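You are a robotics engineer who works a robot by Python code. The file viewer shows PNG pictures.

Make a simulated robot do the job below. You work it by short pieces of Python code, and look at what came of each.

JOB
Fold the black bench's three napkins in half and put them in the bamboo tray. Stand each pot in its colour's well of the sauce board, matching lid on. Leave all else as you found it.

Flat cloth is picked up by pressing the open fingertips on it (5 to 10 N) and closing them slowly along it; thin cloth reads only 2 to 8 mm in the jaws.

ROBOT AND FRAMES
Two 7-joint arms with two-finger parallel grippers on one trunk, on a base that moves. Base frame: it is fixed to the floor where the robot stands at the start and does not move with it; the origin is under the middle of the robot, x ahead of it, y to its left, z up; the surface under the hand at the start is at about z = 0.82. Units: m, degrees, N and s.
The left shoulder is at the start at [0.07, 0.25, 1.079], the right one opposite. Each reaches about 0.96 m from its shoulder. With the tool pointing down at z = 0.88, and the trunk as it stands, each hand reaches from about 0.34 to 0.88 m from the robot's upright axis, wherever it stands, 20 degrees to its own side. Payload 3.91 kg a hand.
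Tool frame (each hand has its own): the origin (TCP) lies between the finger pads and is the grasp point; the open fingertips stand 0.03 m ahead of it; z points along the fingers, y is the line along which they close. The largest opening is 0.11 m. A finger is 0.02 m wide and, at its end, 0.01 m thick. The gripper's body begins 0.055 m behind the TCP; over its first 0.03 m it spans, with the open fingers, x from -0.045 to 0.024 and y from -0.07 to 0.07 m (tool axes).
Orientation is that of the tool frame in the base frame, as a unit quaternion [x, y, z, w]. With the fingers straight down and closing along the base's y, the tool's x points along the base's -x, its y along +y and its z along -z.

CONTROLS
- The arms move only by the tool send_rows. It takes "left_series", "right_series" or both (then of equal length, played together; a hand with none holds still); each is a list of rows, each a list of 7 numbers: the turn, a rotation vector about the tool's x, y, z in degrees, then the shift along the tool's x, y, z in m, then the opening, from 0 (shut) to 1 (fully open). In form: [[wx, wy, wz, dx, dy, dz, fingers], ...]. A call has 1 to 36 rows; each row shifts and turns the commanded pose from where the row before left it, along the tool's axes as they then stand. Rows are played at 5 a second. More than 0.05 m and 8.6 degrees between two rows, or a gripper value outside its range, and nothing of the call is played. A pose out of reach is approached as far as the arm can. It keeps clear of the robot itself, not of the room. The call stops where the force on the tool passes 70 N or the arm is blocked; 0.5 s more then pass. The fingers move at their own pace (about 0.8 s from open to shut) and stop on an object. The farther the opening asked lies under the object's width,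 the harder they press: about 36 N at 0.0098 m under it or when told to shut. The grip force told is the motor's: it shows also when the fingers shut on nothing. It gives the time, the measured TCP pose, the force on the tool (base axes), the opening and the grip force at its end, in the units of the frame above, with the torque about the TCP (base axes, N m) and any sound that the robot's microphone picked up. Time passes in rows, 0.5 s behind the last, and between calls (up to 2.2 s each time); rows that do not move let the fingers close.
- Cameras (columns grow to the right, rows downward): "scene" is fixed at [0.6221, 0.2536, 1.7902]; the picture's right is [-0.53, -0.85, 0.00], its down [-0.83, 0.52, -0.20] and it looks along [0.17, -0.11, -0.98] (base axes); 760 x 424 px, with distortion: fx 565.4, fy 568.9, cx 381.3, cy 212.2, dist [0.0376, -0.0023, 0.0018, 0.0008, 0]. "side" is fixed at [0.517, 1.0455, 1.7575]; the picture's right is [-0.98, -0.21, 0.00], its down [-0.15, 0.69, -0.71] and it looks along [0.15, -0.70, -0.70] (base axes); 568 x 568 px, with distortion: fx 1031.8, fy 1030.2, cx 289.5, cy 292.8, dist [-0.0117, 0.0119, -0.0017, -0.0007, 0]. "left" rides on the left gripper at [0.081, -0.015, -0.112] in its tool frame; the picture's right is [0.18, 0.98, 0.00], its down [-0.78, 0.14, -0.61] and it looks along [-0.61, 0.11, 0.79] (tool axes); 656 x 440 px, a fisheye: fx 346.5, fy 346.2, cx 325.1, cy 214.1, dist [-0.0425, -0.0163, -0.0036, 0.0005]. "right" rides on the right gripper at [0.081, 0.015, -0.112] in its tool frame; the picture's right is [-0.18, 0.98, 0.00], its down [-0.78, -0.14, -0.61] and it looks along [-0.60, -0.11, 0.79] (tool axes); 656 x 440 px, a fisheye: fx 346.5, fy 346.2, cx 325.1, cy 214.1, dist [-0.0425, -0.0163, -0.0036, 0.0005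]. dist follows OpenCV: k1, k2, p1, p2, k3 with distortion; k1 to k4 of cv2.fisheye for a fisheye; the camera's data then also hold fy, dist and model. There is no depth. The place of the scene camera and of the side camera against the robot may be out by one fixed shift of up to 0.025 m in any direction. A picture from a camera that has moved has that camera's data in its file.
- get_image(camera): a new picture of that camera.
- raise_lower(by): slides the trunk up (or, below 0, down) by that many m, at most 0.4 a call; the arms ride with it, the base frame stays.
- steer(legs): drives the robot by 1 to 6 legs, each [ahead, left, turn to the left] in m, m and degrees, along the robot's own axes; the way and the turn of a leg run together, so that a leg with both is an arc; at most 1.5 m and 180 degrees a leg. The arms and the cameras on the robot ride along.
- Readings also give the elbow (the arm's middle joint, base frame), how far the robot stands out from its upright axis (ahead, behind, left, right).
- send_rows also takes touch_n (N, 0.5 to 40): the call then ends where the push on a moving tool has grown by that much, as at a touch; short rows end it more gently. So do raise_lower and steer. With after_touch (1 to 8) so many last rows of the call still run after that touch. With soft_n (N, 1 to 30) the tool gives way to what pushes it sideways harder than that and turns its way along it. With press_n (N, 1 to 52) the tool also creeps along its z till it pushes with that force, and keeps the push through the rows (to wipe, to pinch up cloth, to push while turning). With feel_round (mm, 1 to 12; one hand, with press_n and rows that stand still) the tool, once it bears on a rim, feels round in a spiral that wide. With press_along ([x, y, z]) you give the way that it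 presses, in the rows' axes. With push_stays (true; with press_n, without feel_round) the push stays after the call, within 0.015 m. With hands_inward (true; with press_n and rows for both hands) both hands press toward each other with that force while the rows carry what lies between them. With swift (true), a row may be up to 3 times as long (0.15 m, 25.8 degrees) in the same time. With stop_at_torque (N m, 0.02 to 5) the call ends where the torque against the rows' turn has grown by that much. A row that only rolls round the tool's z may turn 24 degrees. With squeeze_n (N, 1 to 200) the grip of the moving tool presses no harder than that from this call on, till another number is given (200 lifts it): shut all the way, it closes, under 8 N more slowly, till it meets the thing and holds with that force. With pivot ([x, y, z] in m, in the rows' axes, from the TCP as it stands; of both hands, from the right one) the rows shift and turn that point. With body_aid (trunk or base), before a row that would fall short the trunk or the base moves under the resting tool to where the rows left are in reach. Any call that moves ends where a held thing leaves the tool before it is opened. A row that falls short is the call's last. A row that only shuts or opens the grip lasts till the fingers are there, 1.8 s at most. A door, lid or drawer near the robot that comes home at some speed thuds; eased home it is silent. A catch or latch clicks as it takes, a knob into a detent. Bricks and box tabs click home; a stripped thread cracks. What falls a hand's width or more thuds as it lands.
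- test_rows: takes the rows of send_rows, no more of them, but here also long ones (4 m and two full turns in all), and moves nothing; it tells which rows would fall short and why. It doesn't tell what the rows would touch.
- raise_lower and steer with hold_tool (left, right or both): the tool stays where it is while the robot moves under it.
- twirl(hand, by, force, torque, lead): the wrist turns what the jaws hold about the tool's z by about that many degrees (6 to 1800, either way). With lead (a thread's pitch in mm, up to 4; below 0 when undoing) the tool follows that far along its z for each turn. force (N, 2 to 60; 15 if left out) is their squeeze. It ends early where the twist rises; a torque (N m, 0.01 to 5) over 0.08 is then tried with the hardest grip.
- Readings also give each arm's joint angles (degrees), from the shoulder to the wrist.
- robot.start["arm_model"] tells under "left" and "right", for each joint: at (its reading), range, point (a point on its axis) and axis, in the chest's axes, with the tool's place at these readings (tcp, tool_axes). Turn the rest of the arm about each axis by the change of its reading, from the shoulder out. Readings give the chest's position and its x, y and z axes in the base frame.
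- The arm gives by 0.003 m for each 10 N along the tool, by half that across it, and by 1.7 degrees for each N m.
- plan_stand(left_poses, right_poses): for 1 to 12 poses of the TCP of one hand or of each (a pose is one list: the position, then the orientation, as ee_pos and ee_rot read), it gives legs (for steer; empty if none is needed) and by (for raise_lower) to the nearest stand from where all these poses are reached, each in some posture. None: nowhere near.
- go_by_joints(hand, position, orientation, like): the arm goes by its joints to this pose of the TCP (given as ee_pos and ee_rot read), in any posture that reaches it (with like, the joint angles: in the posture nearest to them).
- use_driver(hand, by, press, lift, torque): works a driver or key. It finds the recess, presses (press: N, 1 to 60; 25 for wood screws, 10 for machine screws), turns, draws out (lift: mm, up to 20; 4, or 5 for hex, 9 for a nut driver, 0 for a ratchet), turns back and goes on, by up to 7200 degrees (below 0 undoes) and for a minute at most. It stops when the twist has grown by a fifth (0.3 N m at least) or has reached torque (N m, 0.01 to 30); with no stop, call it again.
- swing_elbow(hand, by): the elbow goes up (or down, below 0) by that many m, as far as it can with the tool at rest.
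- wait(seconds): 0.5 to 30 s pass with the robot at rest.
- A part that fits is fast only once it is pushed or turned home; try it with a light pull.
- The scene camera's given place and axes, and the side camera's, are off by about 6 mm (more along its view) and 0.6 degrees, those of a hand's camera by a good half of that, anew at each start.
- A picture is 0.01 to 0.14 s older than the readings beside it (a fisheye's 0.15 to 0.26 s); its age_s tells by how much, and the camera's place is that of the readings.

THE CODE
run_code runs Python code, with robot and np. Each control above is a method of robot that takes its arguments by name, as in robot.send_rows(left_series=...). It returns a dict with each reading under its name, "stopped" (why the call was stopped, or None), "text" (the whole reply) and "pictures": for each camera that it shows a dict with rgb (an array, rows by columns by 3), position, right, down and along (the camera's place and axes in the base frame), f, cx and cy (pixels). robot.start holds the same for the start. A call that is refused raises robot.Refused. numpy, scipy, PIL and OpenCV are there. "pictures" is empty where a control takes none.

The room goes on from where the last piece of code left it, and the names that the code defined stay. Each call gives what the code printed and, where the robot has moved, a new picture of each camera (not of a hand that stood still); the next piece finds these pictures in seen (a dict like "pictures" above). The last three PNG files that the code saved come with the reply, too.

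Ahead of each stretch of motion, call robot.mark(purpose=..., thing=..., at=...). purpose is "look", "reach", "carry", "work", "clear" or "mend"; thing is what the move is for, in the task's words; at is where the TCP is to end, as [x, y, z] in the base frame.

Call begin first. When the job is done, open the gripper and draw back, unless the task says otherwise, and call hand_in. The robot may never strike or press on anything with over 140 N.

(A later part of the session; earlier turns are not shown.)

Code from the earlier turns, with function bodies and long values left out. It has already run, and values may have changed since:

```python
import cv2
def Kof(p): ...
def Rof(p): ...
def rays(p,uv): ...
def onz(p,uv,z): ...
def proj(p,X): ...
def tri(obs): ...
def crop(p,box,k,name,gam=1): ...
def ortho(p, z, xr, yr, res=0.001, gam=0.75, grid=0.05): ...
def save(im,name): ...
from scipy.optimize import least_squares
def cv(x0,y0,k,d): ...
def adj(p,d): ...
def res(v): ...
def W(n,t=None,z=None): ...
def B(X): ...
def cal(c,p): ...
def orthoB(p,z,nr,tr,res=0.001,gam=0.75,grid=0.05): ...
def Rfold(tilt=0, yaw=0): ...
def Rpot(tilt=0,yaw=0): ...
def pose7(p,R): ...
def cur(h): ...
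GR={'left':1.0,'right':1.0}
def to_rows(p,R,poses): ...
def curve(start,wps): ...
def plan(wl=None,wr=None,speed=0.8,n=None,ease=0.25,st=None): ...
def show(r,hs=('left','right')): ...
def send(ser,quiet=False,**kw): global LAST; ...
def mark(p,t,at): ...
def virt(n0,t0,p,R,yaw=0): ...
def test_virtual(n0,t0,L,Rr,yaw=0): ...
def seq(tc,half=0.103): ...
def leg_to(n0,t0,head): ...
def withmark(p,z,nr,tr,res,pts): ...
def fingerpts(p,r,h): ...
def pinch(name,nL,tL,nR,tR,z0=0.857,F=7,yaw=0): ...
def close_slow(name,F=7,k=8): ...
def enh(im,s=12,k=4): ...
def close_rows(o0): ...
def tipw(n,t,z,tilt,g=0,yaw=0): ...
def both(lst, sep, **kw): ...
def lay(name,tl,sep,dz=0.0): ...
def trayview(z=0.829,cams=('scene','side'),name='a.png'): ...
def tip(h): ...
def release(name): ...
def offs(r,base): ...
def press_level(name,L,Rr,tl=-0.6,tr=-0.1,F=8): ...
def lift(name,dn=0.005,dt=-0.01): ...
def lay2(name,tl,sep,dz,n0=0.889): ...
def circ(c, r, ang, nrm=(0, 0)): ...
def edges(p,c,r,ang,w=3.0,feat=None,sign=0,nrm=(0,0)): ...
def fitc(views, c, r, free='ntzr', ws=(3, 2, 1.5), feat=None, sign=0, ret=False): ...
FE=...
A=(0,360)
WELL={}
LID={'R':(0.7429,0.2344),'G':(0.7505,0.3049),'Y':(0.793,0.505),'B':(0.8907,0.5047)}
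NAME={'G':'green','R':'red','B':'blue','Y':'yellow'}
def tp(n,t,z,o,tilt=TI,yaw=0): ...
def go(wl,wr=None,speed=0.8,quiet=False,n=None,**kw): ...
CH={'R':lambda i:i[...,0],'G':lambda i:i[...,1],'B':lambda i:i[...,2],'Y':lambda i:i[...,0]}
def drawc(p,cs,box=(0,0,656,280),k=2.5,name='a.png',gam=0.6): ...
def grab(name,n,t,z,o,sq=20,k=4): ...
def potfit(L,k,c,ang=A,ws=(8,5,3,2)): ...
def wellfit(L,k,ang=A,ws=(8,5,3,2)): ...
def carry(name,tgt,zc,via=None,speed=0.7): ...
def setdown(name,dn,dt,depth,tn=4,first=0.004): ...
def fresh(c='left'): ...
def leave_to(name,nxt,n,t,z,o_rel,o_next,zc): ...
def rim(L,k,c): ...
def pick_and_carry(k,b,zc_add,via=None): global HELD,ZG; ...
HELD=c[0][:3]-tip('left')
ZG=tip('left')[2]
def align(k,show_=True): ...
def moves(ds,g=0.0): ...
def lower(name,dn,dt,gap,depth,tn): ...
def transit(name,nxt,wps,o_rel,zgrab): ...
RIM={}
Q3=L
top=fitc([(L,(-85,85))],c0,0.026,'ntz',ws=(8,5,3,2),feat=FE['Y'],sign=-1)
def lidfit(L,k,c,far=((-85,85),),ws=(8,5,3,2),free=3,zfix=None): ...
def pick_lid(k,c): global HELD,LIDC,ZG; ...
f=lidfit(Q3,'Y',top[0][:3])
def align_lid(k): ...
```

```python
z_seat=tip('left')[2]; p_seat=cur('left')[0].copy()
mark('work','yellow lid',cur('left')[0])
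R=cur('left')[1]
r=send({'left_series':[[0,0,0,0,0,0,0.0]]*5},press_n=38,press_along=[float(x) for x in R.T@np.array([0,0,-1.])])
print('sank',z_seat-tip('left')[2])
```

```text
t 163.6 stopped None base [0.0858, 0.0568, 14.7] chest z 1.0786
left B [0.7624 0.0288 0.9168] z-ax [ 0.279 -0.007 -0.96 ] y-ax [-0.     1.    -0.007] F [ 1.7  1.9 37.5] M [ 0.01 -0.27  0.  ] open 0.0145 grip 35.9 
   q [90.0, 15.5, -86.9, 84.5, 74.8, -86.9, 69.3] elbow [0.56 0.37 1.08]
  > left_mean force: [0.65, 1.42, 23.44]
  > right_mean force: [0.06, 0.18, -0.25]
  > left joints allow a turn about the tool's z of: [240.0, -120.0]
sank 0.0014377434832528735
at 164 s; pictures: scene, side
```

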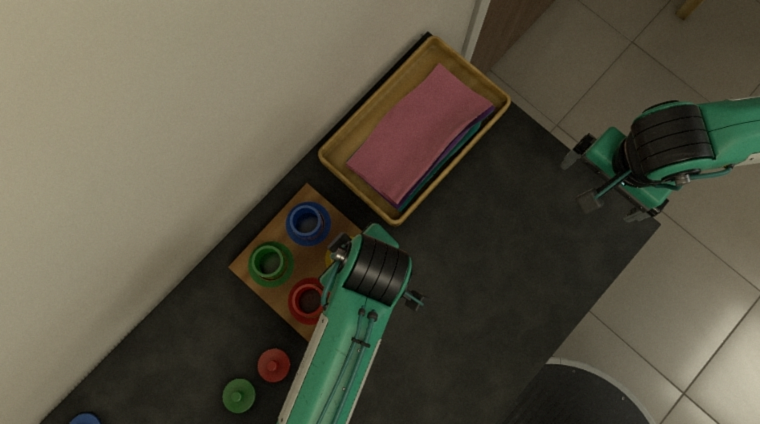

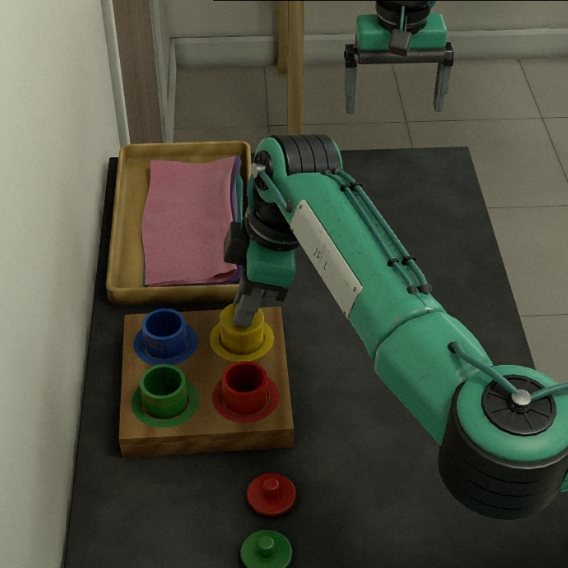

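```python
Lb=seen['left']; La=fresh()
r=send({'left_series':moves([(0,0,0.005),(0,0,0.004),(0,0,0.0022)])}); print('now',tip('left')[2]-z_seat)
Lc=fresh()
ims=[]
for L in(Lb,La,Lc):
    w=wellfit(L,'Y',(85,275)); print(w,B(L['position']+Rof(L)@LIDC)-w[0][:3])
    ims.append(cv2.resize((255*(L['rgb'][35:205,255:405]/255.)**0.7).astype(np.uint8),None,fx=4,fy=4,interpolation=cv2.INTER_CUBIC))
save(np.hstack(ims),'a.png')
```

```text
t 164.3 stopped None base [0.0858, 0.0568, 14.7] chest z 1.0781
left B [0.7629 0.0285 0.9169] z-ax [ 0.273 -0.002 -0.962] y-ax [-0.001  1.    -0.002] F [ 0.1  1.1 16.1] M [-0.12 -0.31 -0.01] open 0.0145 grip 36.3 
   q [90.1, 15.5, -86.7, 84.6, 74.9, -87.4, 69.3] elbow [0.56 0.37 1.08]
  > left joints allow a turn about the tool's z of: [240.0, -120.0]
now -0.0013828393757596702
(array([0.7665, 0.0267, 0.8476, 0.038 ]), np.float64(0.11), np.float64(1.0)) [-0.      0.0012  0.0338]
(array([0.7665, 0.0267, 0.8475, 0.038 ]), np.float64(0.06), np.float64(1.0)) [-0.0001  0.0012  0.0339]
(array([0.7663, 0.0266, 0.8478, 0.038 ]), np.float64(0.12), np.float64(0.98)) [0.0002 0.0011 0.0337]
at 164 s; pictures: scene, side, a.png
```

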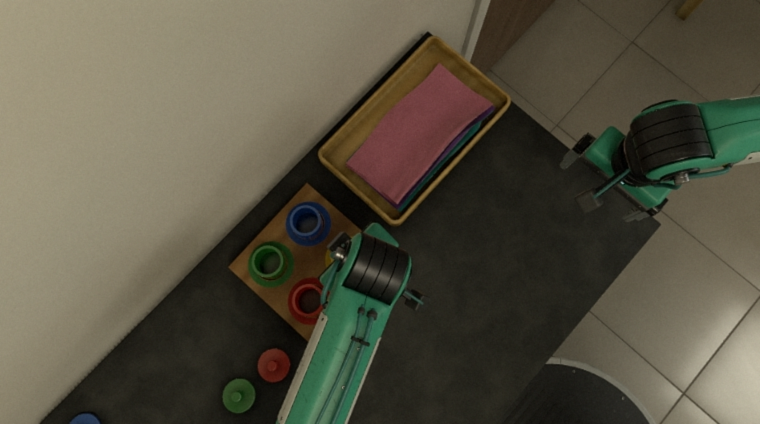

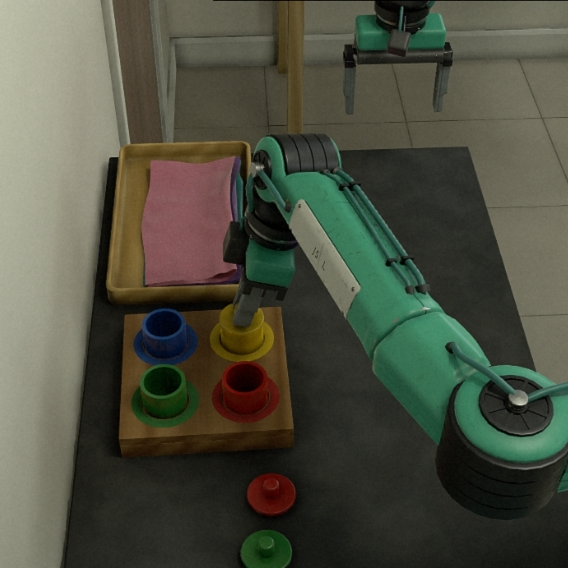

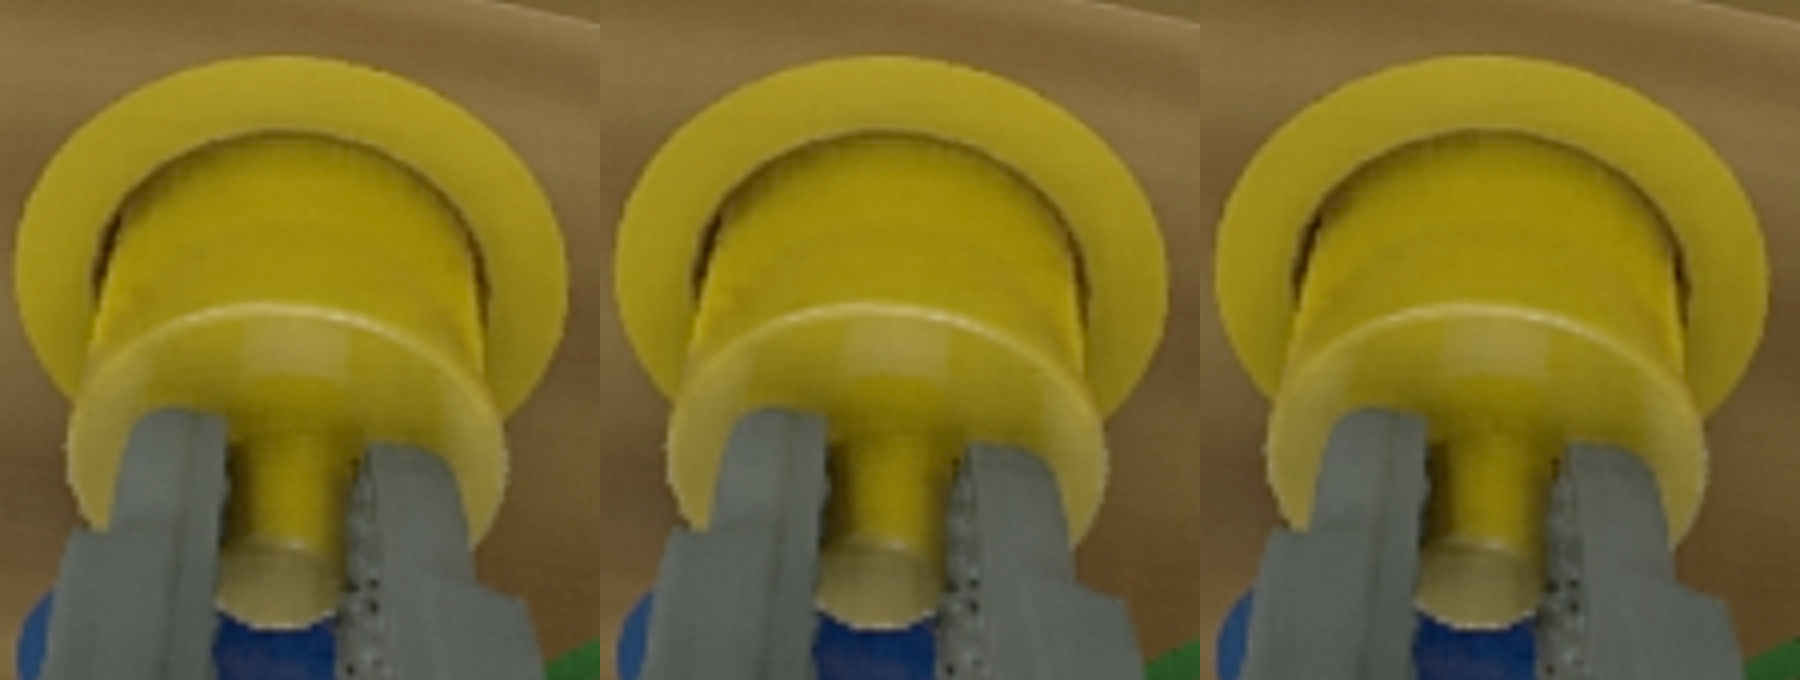

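```python
r=send({'left_series':moves([(0,0,0.004),(0,0,0.003)])},quiet=True); print(B(r['left_contact_force']),tip('left')[2]-z_seat)
assert B(r['left_contact_force'])[2]<6 and tip('left')[2]-z_seat<0.0005
n0,t0,z0=tip('left'); n,t=LID['B']
r=transit('yellow lid','blue lid',[(n0,t0,0.910,0.034),(n0+0.006,t0+0.03,0.92,0.034),(0.85,0.33,0.90,0.034),(n+0.001,t-0.003,0.861,0.034)],0.034,0.829)
```

```text
[-0.226  -0.4571  3.7   ] -0.000946455531211865
t 170.5 stopped None base [0.0858, 0.0568, 14.7] chest z 1.0782
left B [0.8833 0.5021 0.8866] z-ax [ 0.25  -0.001 -0.968] y-ax [ 0.001  1.    -0.001] F [-0.4  0.3 -0.2] M [-0.03 -0.07 -0.01] open 0.0335 grip 0.1 
   q [86.0, 45.1, -82.6, 56.0, 82.4, -77.7, 11.0] elbow [0.46 0.55 1.06]
  > left joints allow a turn about the tool's z of: [180.0, -160.0]
at 171 s; pictures: scene, left, side
```

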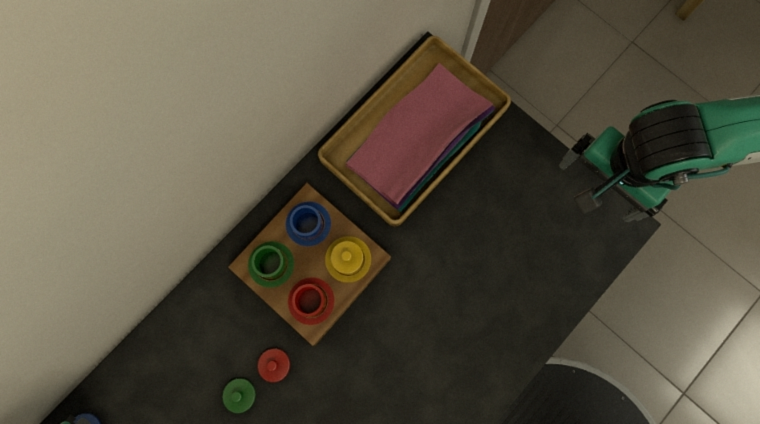

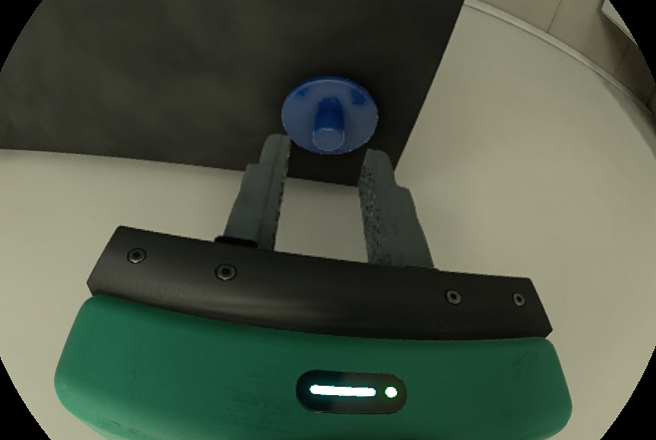

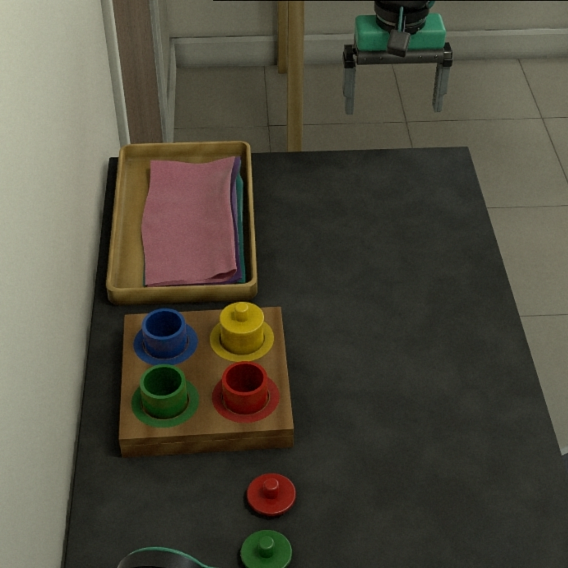

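```python
sc,sd=cal('scene',seen['scene']),cal('side',seen['side'])
print('Y knob',fitc([(sc,A),(sd,A)],[*RIM['Y'][:2],0.906],0.0075,'ntz',ws=(2,1.5)))
print('R knob on bench',fitc([(sc,A),(sd,A)],[*LID['R'],0.8455],0.0075,'ntz',ws=(2,1.5)))
print('Y disc',fitc([(sc,A),(sd,(100,260)),(sd,(-80,80))],[*RIM['Y'][:2],0.8885],0.0258,'ntz',ws=(2,1.5)))
print('R disc on bench',fitc([(sc,A),(sd,(100,260)),(sd,(-80,80))],[*LID['R'],0.8276],0.0258,'ntz',ws=(2,1.5)))
crop(seen['side'],(125,290,305,520),5,'a.png',0.7)
L=fresh(); f=lidfit(L,'B',[LID['B'][0]-0.002,LID['B'][1]-0.003,0.822]); print(f,tip('left'))
drawc(L,[np.r_[f[0],0.026]],box=(260,60,400,180),k=5,name='b.png')
```

```text
Y knob (array([0.7691, 0.0304, 0.9052, 0.0075]), np.float64(0.15), np.float64(0.82))
R knob on bench (array([0.7427, 0.2344, 0.8447, 0.0075]), np.float64(0.13), np.float64(0.94))
Y disc (array([0.7693, 0.0304, 0.8884, 0.0258]), np.float64(0.12), np.float64(1.0))
R disc on bench (array([0.7429, 0.2344, 0.8276, 0.0258]), np.float64(0.12), np.float64(1.0))
(array([0.8886, 0.5021, 0.8212]), np.float64(0.15), np.float64(0.97)) [0.8907 0.5021 0.8576]
at 171 s; pictures: a.png, b.png
```

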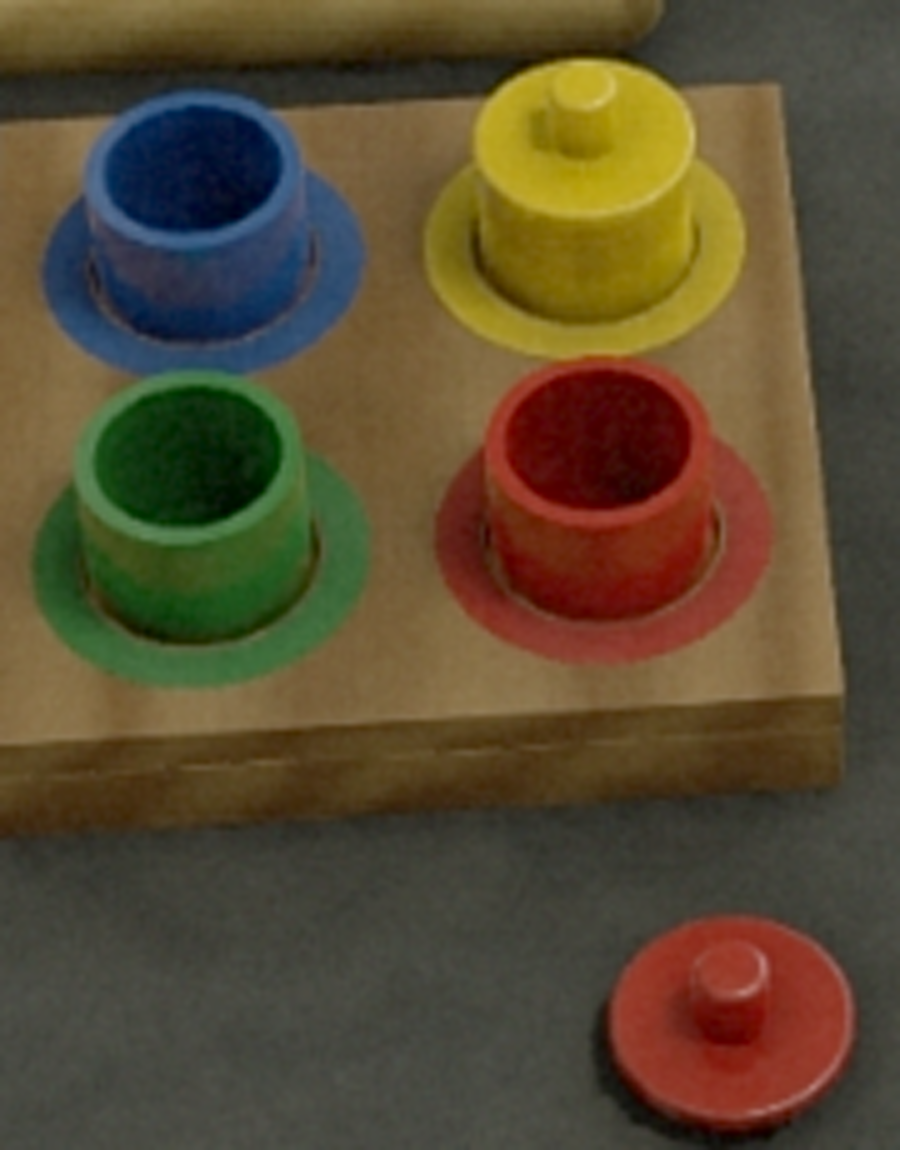

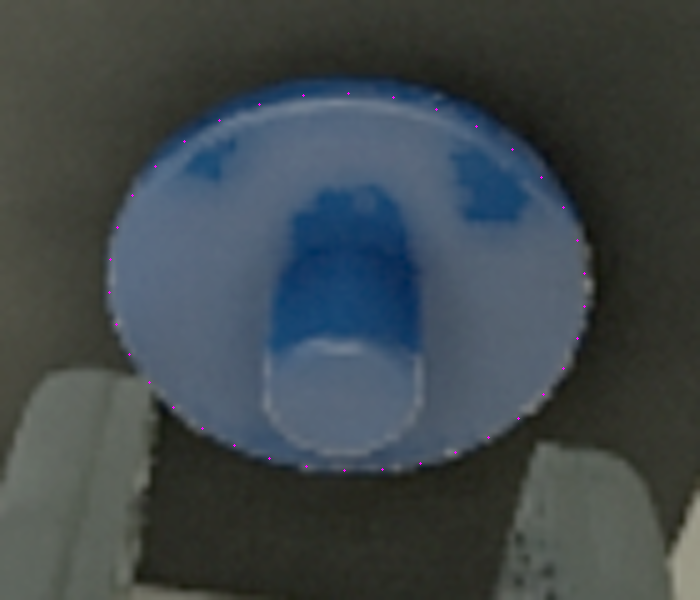

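```python
r=pick_lid('B',f[0])
```

```text
t 172.4 stopped None base [0.0858, 0.0568, 14.7] chest z 1.0782
left B [0.8852 0.5026 0.8563] z-ax [ 0.262 -0.003 -0.965] y-ax [ 0.001  1.    -0.002] F [-0.3  0.8  0.5] M [-0.02 -0.08 -0.01] open 0.0144 grip 35.9 
   q [83.2, 45.0, -82.2, 55.5, 81.6, -74.6, 10.8] elbow [0.46 0.55 1.05]
  > left_mean force: [-0.48, 0.45, 0.25]
  > right_mean force: [0.01, 0.14, -0.24]
  > left joints allow a turn about the tool's z of: [180.0, -160.0]
in hand (array([0.8888, 0.5022, 0.8213]), np.float64(0.12), np.float64(0.89)) (array([0.8889, 0.5022, 0.8212]), np.float64(0.12), np.float64(0.91))
held [-0.0042 -0.0004 -0.0061]
t 177.6 stopped None base [0.0858, 0.0568, 14.7] chest z 1.0783
left B [0.855  0.0317 0.9274] z-ax [ 0.258 -0.    -0.966] y-ax [0.001 1.    0.   ] F [-0.5  0.3 -0.6] M [-0.03 -0.07 -0.01] open 0.0144 grip 35.9 
   q [91.0, 8.2, -85.8, 61.7, 76.6, -85.2, 53.7] elbow [0.57 0.32 1.09]
  > left joints allow a turn about the tool's z of: [220.0, -120.0]
at 178 s; pictures: scene, left, side, b.png
```

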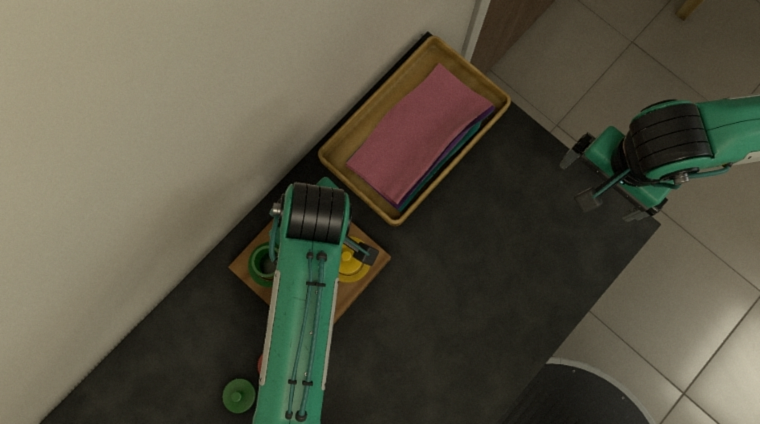

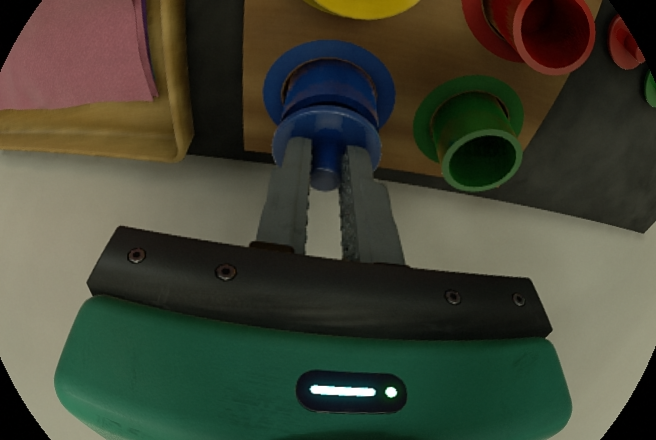

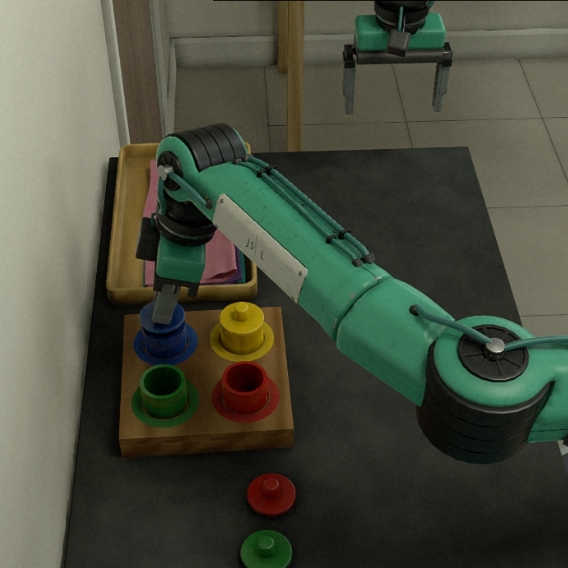

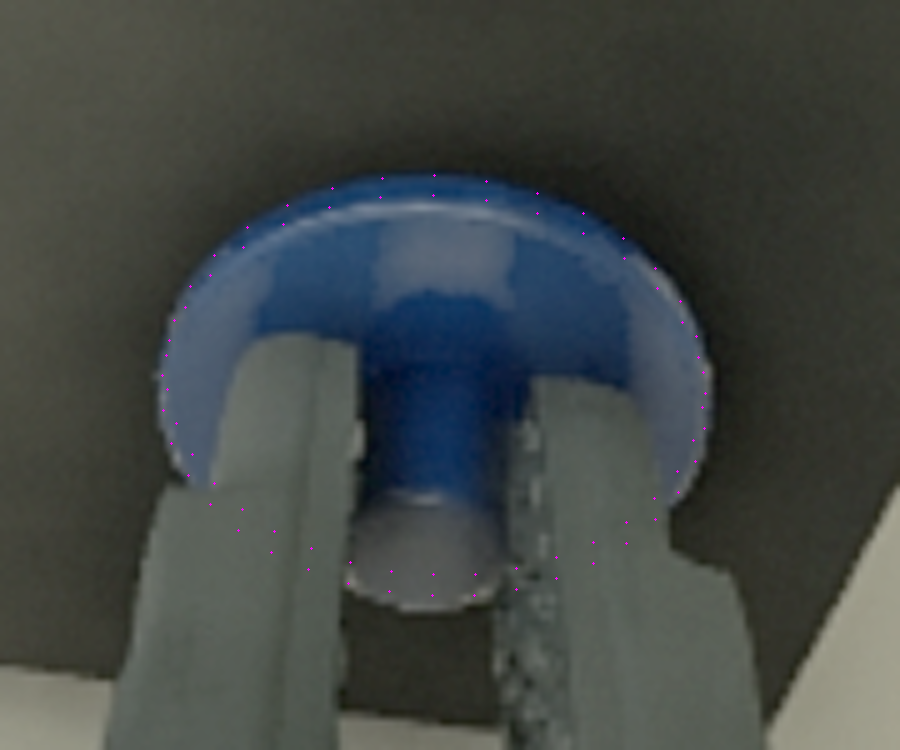

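```python
d=align_lid('B')
```

```text
lid [0.8585 0.031  0.8926] well (array([0.8571, 0.0301, 0.8474, 0.038 ]), np.float64(0.12), np.float64(1.0)) rim [0.857  0.0313 0.8802] rim arc (array([0.8571, 0.0317, 0.8802, 0.0206]), np.float64(0.12), np.float64(0.95)) 
diff [-0.0014  0.0003 -0.0124] diff arc [-0.0014  0.0006 -0.0124]
at 178 s; pictures: a.png
```

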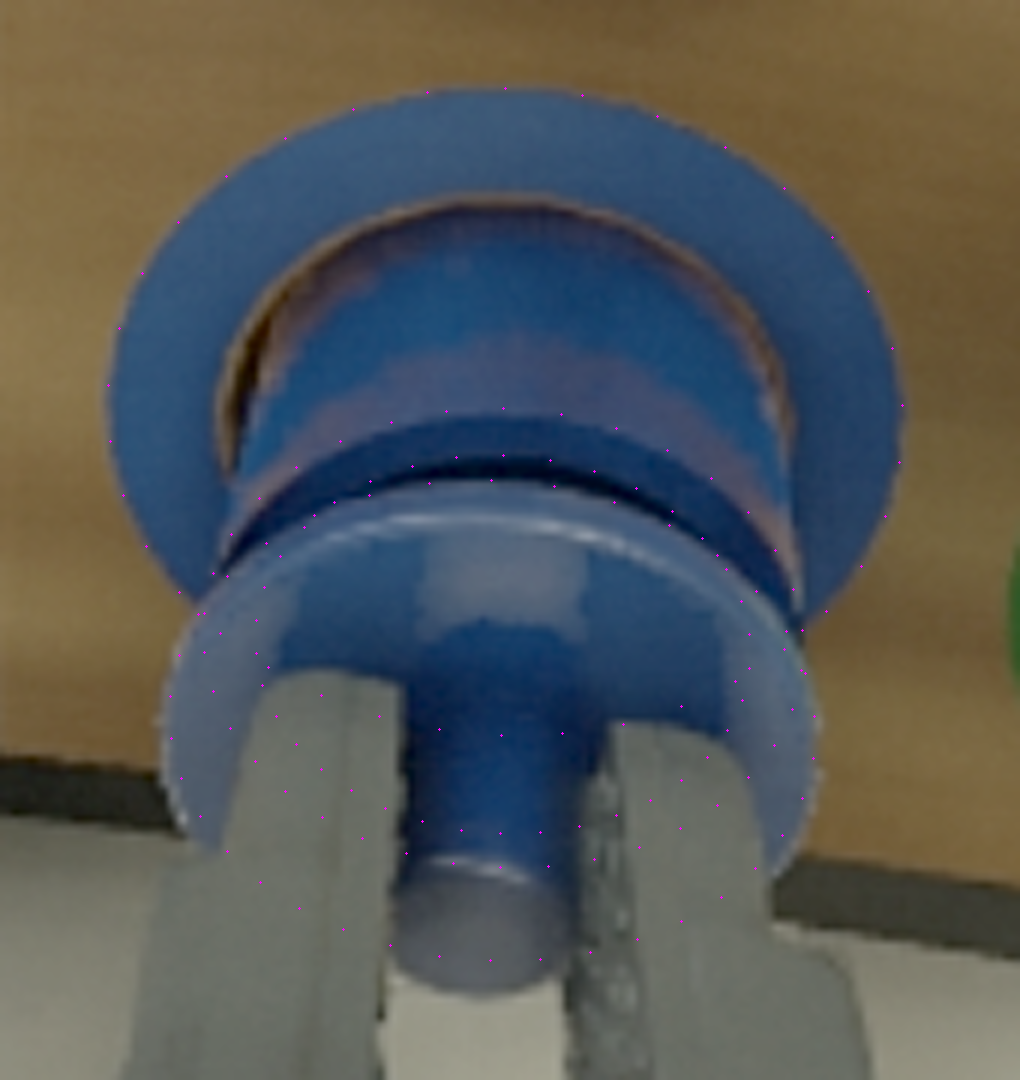

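```python
def seat(k,d):
    z=tip('left')[2]; drop=-d[2]-0.0023; gap=drop-0.005
    ds=[(d[0],d[1]+0.0002,-0.25*gap),(0,0,-0.25*gap)]; rest=drop-0.5*gap+0.014; m=int(np.ceil(rest/0.005)); ds+=[(0,0,-rest/m)]*m
    mark('carry',NAME[k]+' lid',cur('left')[0]+W(d[0],d[1],-drop))
    r=send({'left_series':moves(ds)},touch_n=18); print('went down',z-tip('left')[2],'expected',drop); return r
r=seat('B',d)
```

```text
t 179.7 stopped stopped in row 7 (left hand): the force on the tool changed by as much as was asked; the commanded pose now lies on the row's line, as far along as the tool got base [0.0858, 0.0568, 14.7] chest z 1.0782
left B [0.8533 0.0321 0.9164] z-ax [ 0.266 -0.003 -0.964] y-ax [-0.001  1.    -0.003] F [0.1 0.6 2.8] M [-0.05 -0.02 -0.01] open 0.0144 grip 35.0 
   q [89.8, 8.7, -85.6, 62.7, 75.4, -84.5, 54.5] elbow [0.57 0.32 1.08]
  > left joints allow a turn about the tool's z of: [220.0, -120.0]
  > stopped in row 7 (left hand): the force on the tool changed by as much as was asked; the commanded pose now lies on the row's line, as far along as the tool got
went down 0.010938346750066996 expected 0.010105307894593154
at 180 s; pictures: scene, left, side
```

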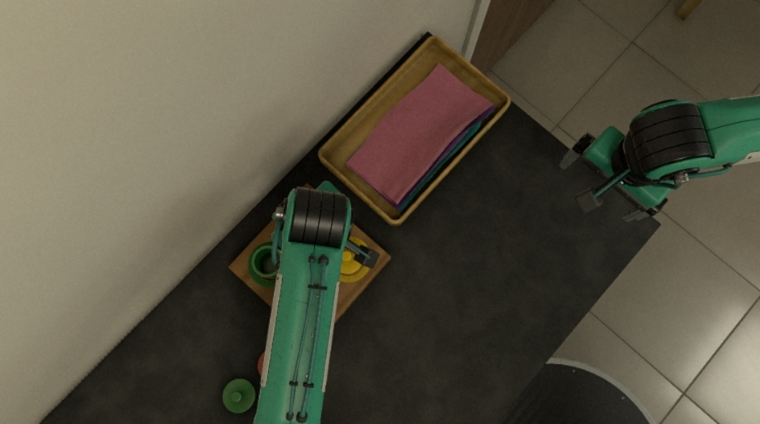

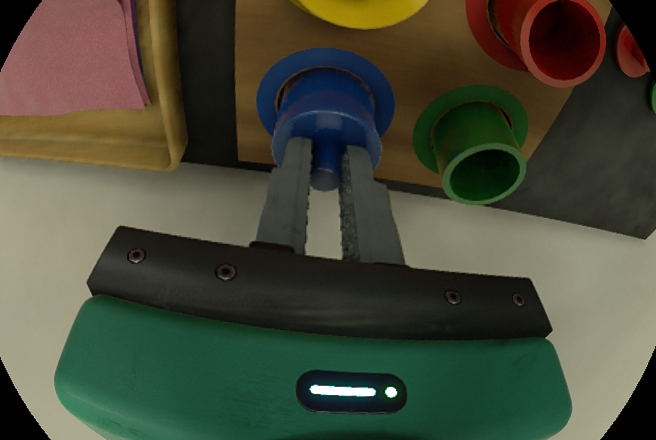

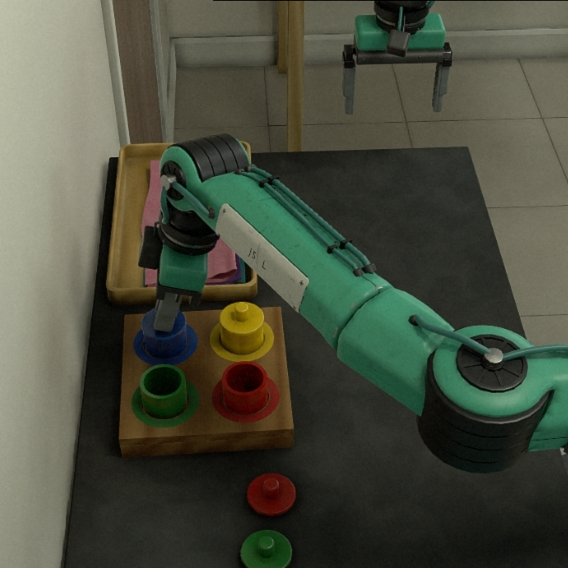

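```python
n0,t0,z0=tip('left'); n,t=LID['G']
r=transit('blue lid','green lid',[(n0,t0,0.910,0.034),(n0-0.01,t0+0.03,0.92,0.034),(0.785,0.22,0.90,0.034),(n+0.001,t-0.003,0.861,0.034)],0.034,0.829)
L=fresh(); f=lidfit(L,'G',[n-0.003,t-0.003,0.823]); print(f)
assert f[2]>0.8 and abs(f[0][2]-0.823)<0.003
r=pick_lid('G',f[0])
```

```text
t 183.6 stopped None base [0.0858, 0.0568, 14.7] chest z 1.0781
left B [0.7433 0.3016 0.8904] z-ax [ 0.251  0.007 -0.968] y-ax [-0.002  1.     0.007] F [-0.4 -0.4  0. ] M [ 0.06 -0.04  0.02] open 0.0344 grip 0.0 
   q [85.6, 49.7, -84.3, 100.5, 75.9, -83.7, 51.1] elbow [0.44 0.57 1.06]
  > left joints allow a turn about the tool's z of: [220.0, -120.0]
(array([0.7477, 0.3022, 0.8215]), np.float64(0.24), np.float64(0.9))
t 185.2 stopped None base [0.0858, 0.0568, 14.7] chest z 1.0781
left B [0.7439 0.3023 0.8576] z-ax [ 0.258  0.    -0.966] y-ax [-0.001  1.    -0.   ] F [-0.6 -0.2  2.1] M [-0.03 -0.02 -0.01] open 0.0145 grip 36.3 
   q [82.4, 49.8, -85.0, 100.2, 73.3, -80.5, 51.4] elbow [0.44 0.57 1.04]
  > left_mean force: [-0.25, 0.3, 1.26]
  > right_mean force: [-0.17, 0.13, -0.18]
  > left joints allow a turn about the tool's z of: [220.0, -120.0]
in hand (array([0.748 , 0.3017, 0.8226]), np.float64(0.13), np.float64(0.91)) (array([0.7487, 0.3019, 0.8215]), np.float64(0.25), np.float64(0.85))
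held [-0.0033 -0.0005 -0.0066]
t 188.0 stopped None base [0.0858, 0.0568, 14.7] chest z 1.0743
left B [0.8499 0.1192 0.9288] z-ax [ 0.256  0.    -0.967] y-ax [-0.001  1.     0.   ] F [-0.2  0.3 -0.4] M [-0.03 -0.02  0.  ] open 0.0145 grip 36.2 
   q [90.5, 19.5, -84.4, 70.9, 76.7, -86.2, 51.4] elbow [0.55 0.4  1.08]
  > left joints allow a turn about the tool's z of: [220.0, -120.0]
at 188 s; pictures: scene, left, side, b.png
```

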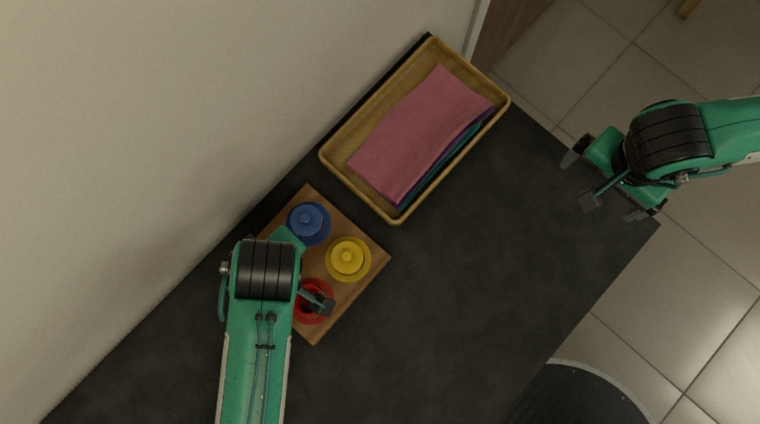

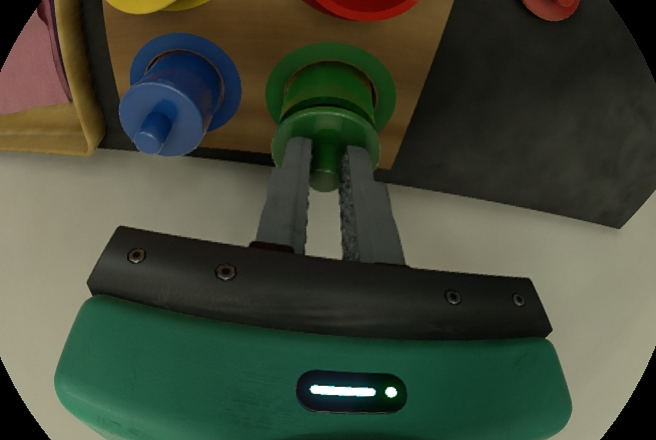

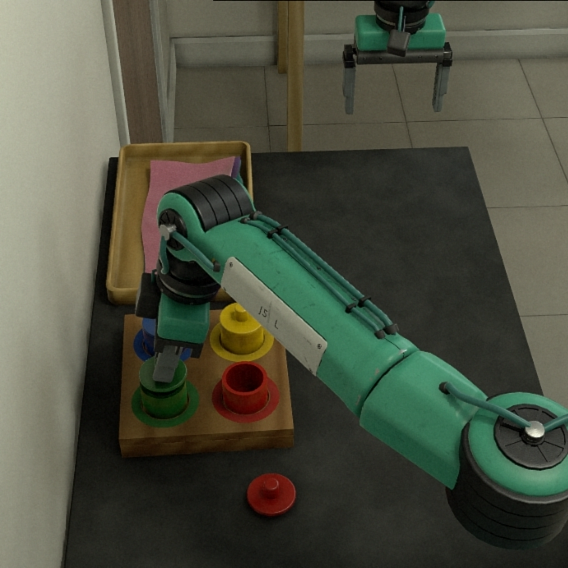

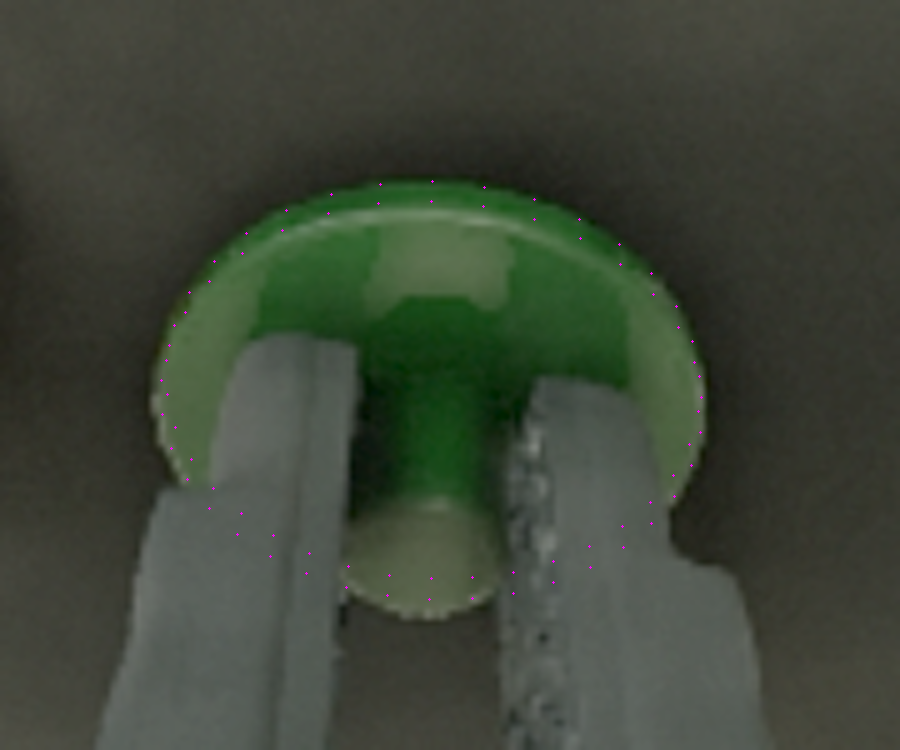

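```python
d=align_lid('G')
```

```text
lid [0.8546 0.1188 0.8929] well (array([0.854 , 0.1192, 0.8466, 0.038 ]), np.float64(0.12), np.float64(1.0)) rim [0.8546 0.1184 0.8796] rim arc (array([0.8545, 0.1186, 0.8796, 0.0206]), np.float64(0.32), np.float64(0.88)) 
diff [-0.     -0.0004 -0.0133] diff arc [-0.0001 -0.0002 -0.0133]
at 188 s; pictures: a.png
```

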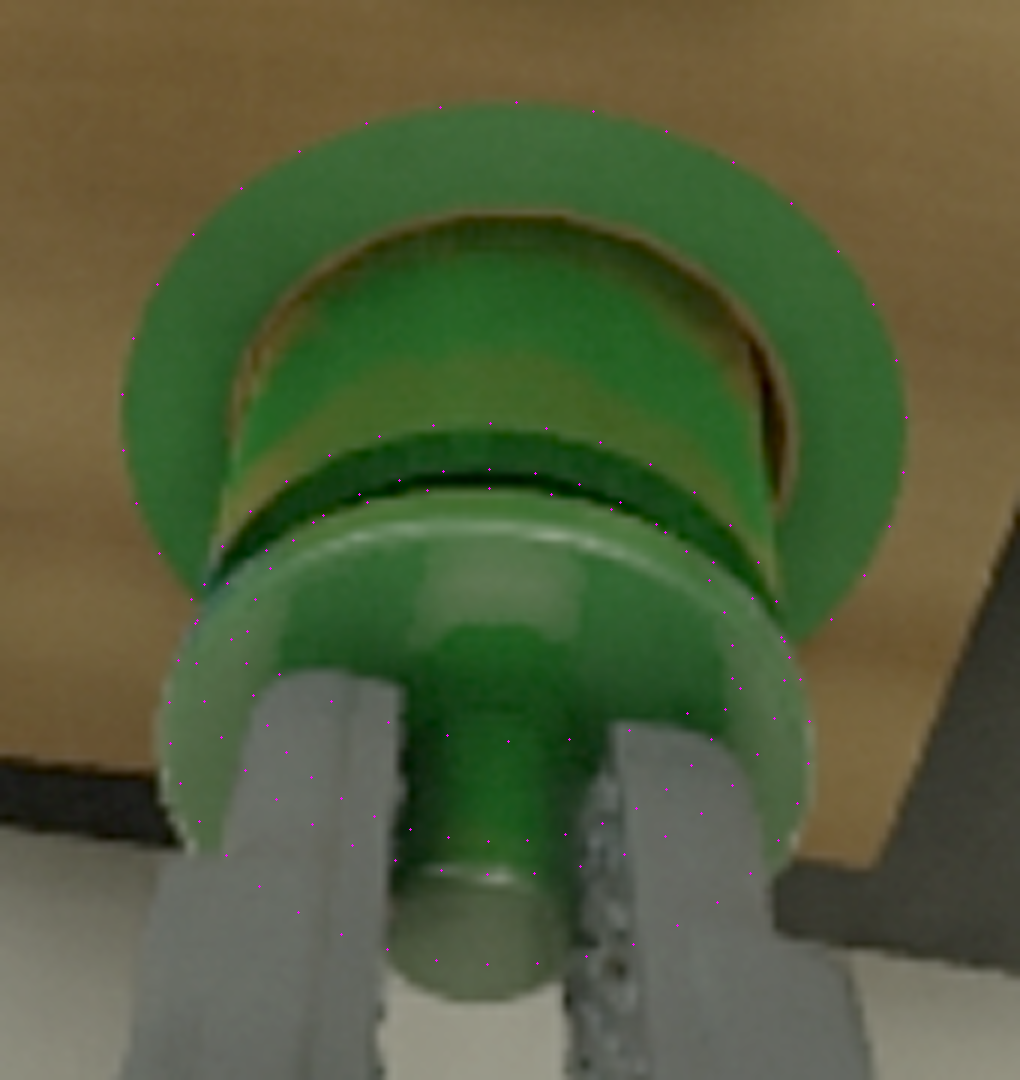

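```python
r=seat('G',d+np.array([0.0005,0,-0.0005]))
```

```text
t 190.1 stopped stopped in row 7 (left hand): the force on the tool changed by as much as was asked; the commanded pose now lies on the row's line, as far along as the tool got base [0.0858, 0.0568, 14.7] chest z 1.0742
left B [0.8507 0.1194 0.9165] z-ax [ 0.266 -0.001 -0.964] y-ax [-0.001  1.    -0.001] F [0.5 0.4 2.8] M [-0.07 -0.04  0.  ] open 0.0145 grip 36.4 
   q [89.2, 19.7, -84.3, 71.3, 75.4, -85.1, 51.8] elbow [0.55 0.4  1.07]
  > left joints allow a turn about the tool's z of: [220.0, -120.0]
  > stopped in row 7 (left hand): the force on the tool changed by as much as was asked; the commanded pose now lies on the row's line, as far along as the tool got
went down 0.012220976597397515 expected 0.011510435951701339
at 190 s; pictures: scene, left, side
```

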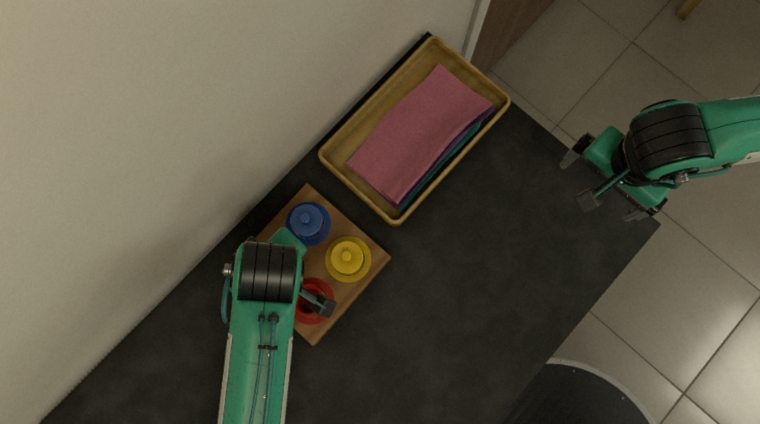

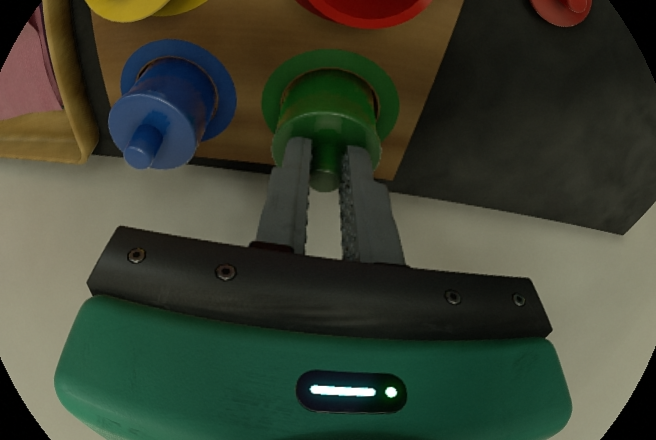

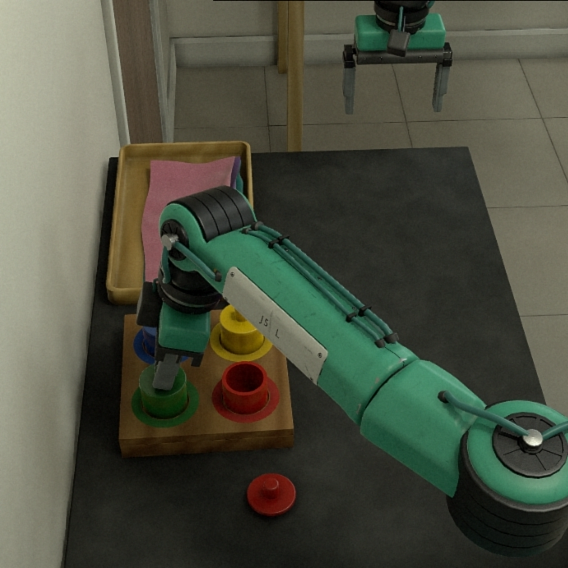

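```python
n0,t0,z0=tip('left'); n,t=LID['R']
r=transit('green lid','red lid',[(n0,t0,0.910,0.034),(n0-0.02,t0+0.025,0.92,0.034),(0.765,0.215,0.897,0.034),(n+0.001,t-0.003,0.861,0.034)],0.034,0.829)
L=fresh(); f=lidfit(L,'R',[n-0.003,t-0.003,0.823]); print(f)
assert f[2]>0.8 and abs(f[0][2]-0.823)<0.003
r=pick_lid('R',f[0])
```

```text
t 192.4 stopped None base [0.0858, 0.0568, 14.7] chest z 1.0754
left B [0.7355 0.2323 0.8895] z-ax [ 0.254 -0.001 -0.967] y-ax [-0.001  1.    -0.002] F [-0.4  0.5 -0.1] M [-0.06 -0.04 -0.01] open 0.0335 grip 0.1 
   q [86.0, 42.8, -84.7, 101.7, 74.9, -85.4, 59.1] elbow [0.48 0.54 1.06]
  > left joints allow a turn about the tool's z of: [230.0, -130.0]
(array([0.7376, 0.233 , 0.8184]), np.float64(0.12), np.float64(0.99))
Traceback (most recent call last):
  File "code84", line 5, in <module>
    assert f[2]>0.8 and abs(f[0][2]-0.823)<0.003
           ^^^^^^^^^^^^^^^^^^^^^^^^^^^^^^^^^^^^^
AssertionError
at 192 s; pictures: scene, left, side
```

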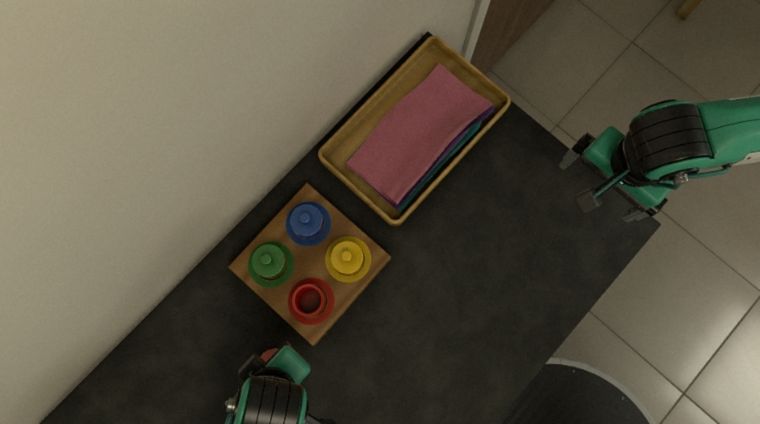

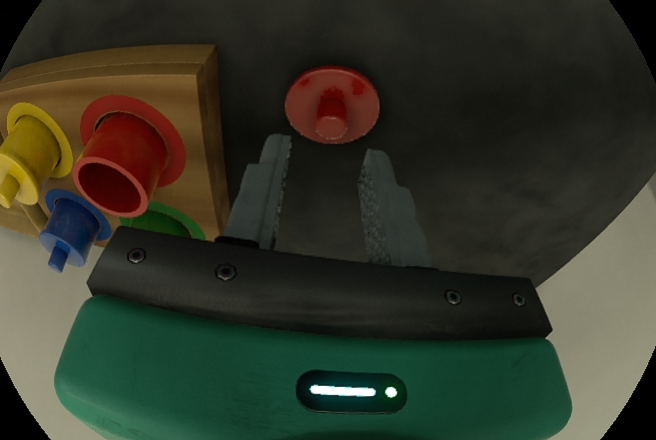

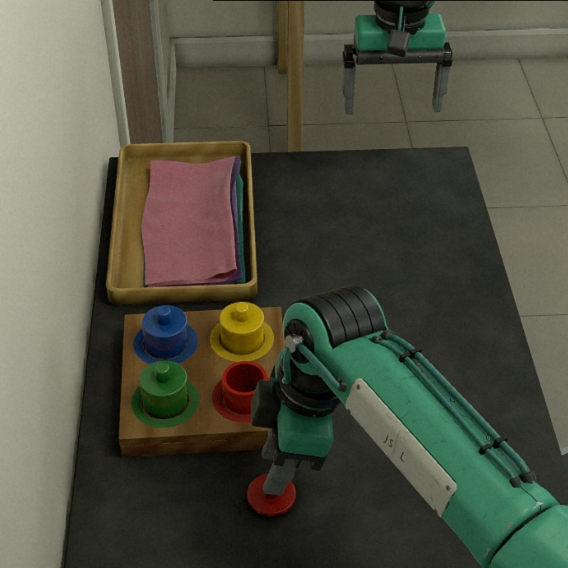

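```python
d=align_lid('R')
```

```text
lid [0.7401 0.2318 0.8538] well (array([0.7618, 0.118 , 0.8447, 0.038 ]), np.float64(0.11), np.float64(1.0)) rim [0.7622 0.1192 0.8776] rim arc (array([0.7621, 0.1194, 0.8776, 0.0206]), np.float64(0.06), np.float64(1.0)) 
diff [ 0.0221 -0.1126  0.0238] diff arc [ 0.022  -0.1123  0.0238]
at 192 s; pictures: a.png
```

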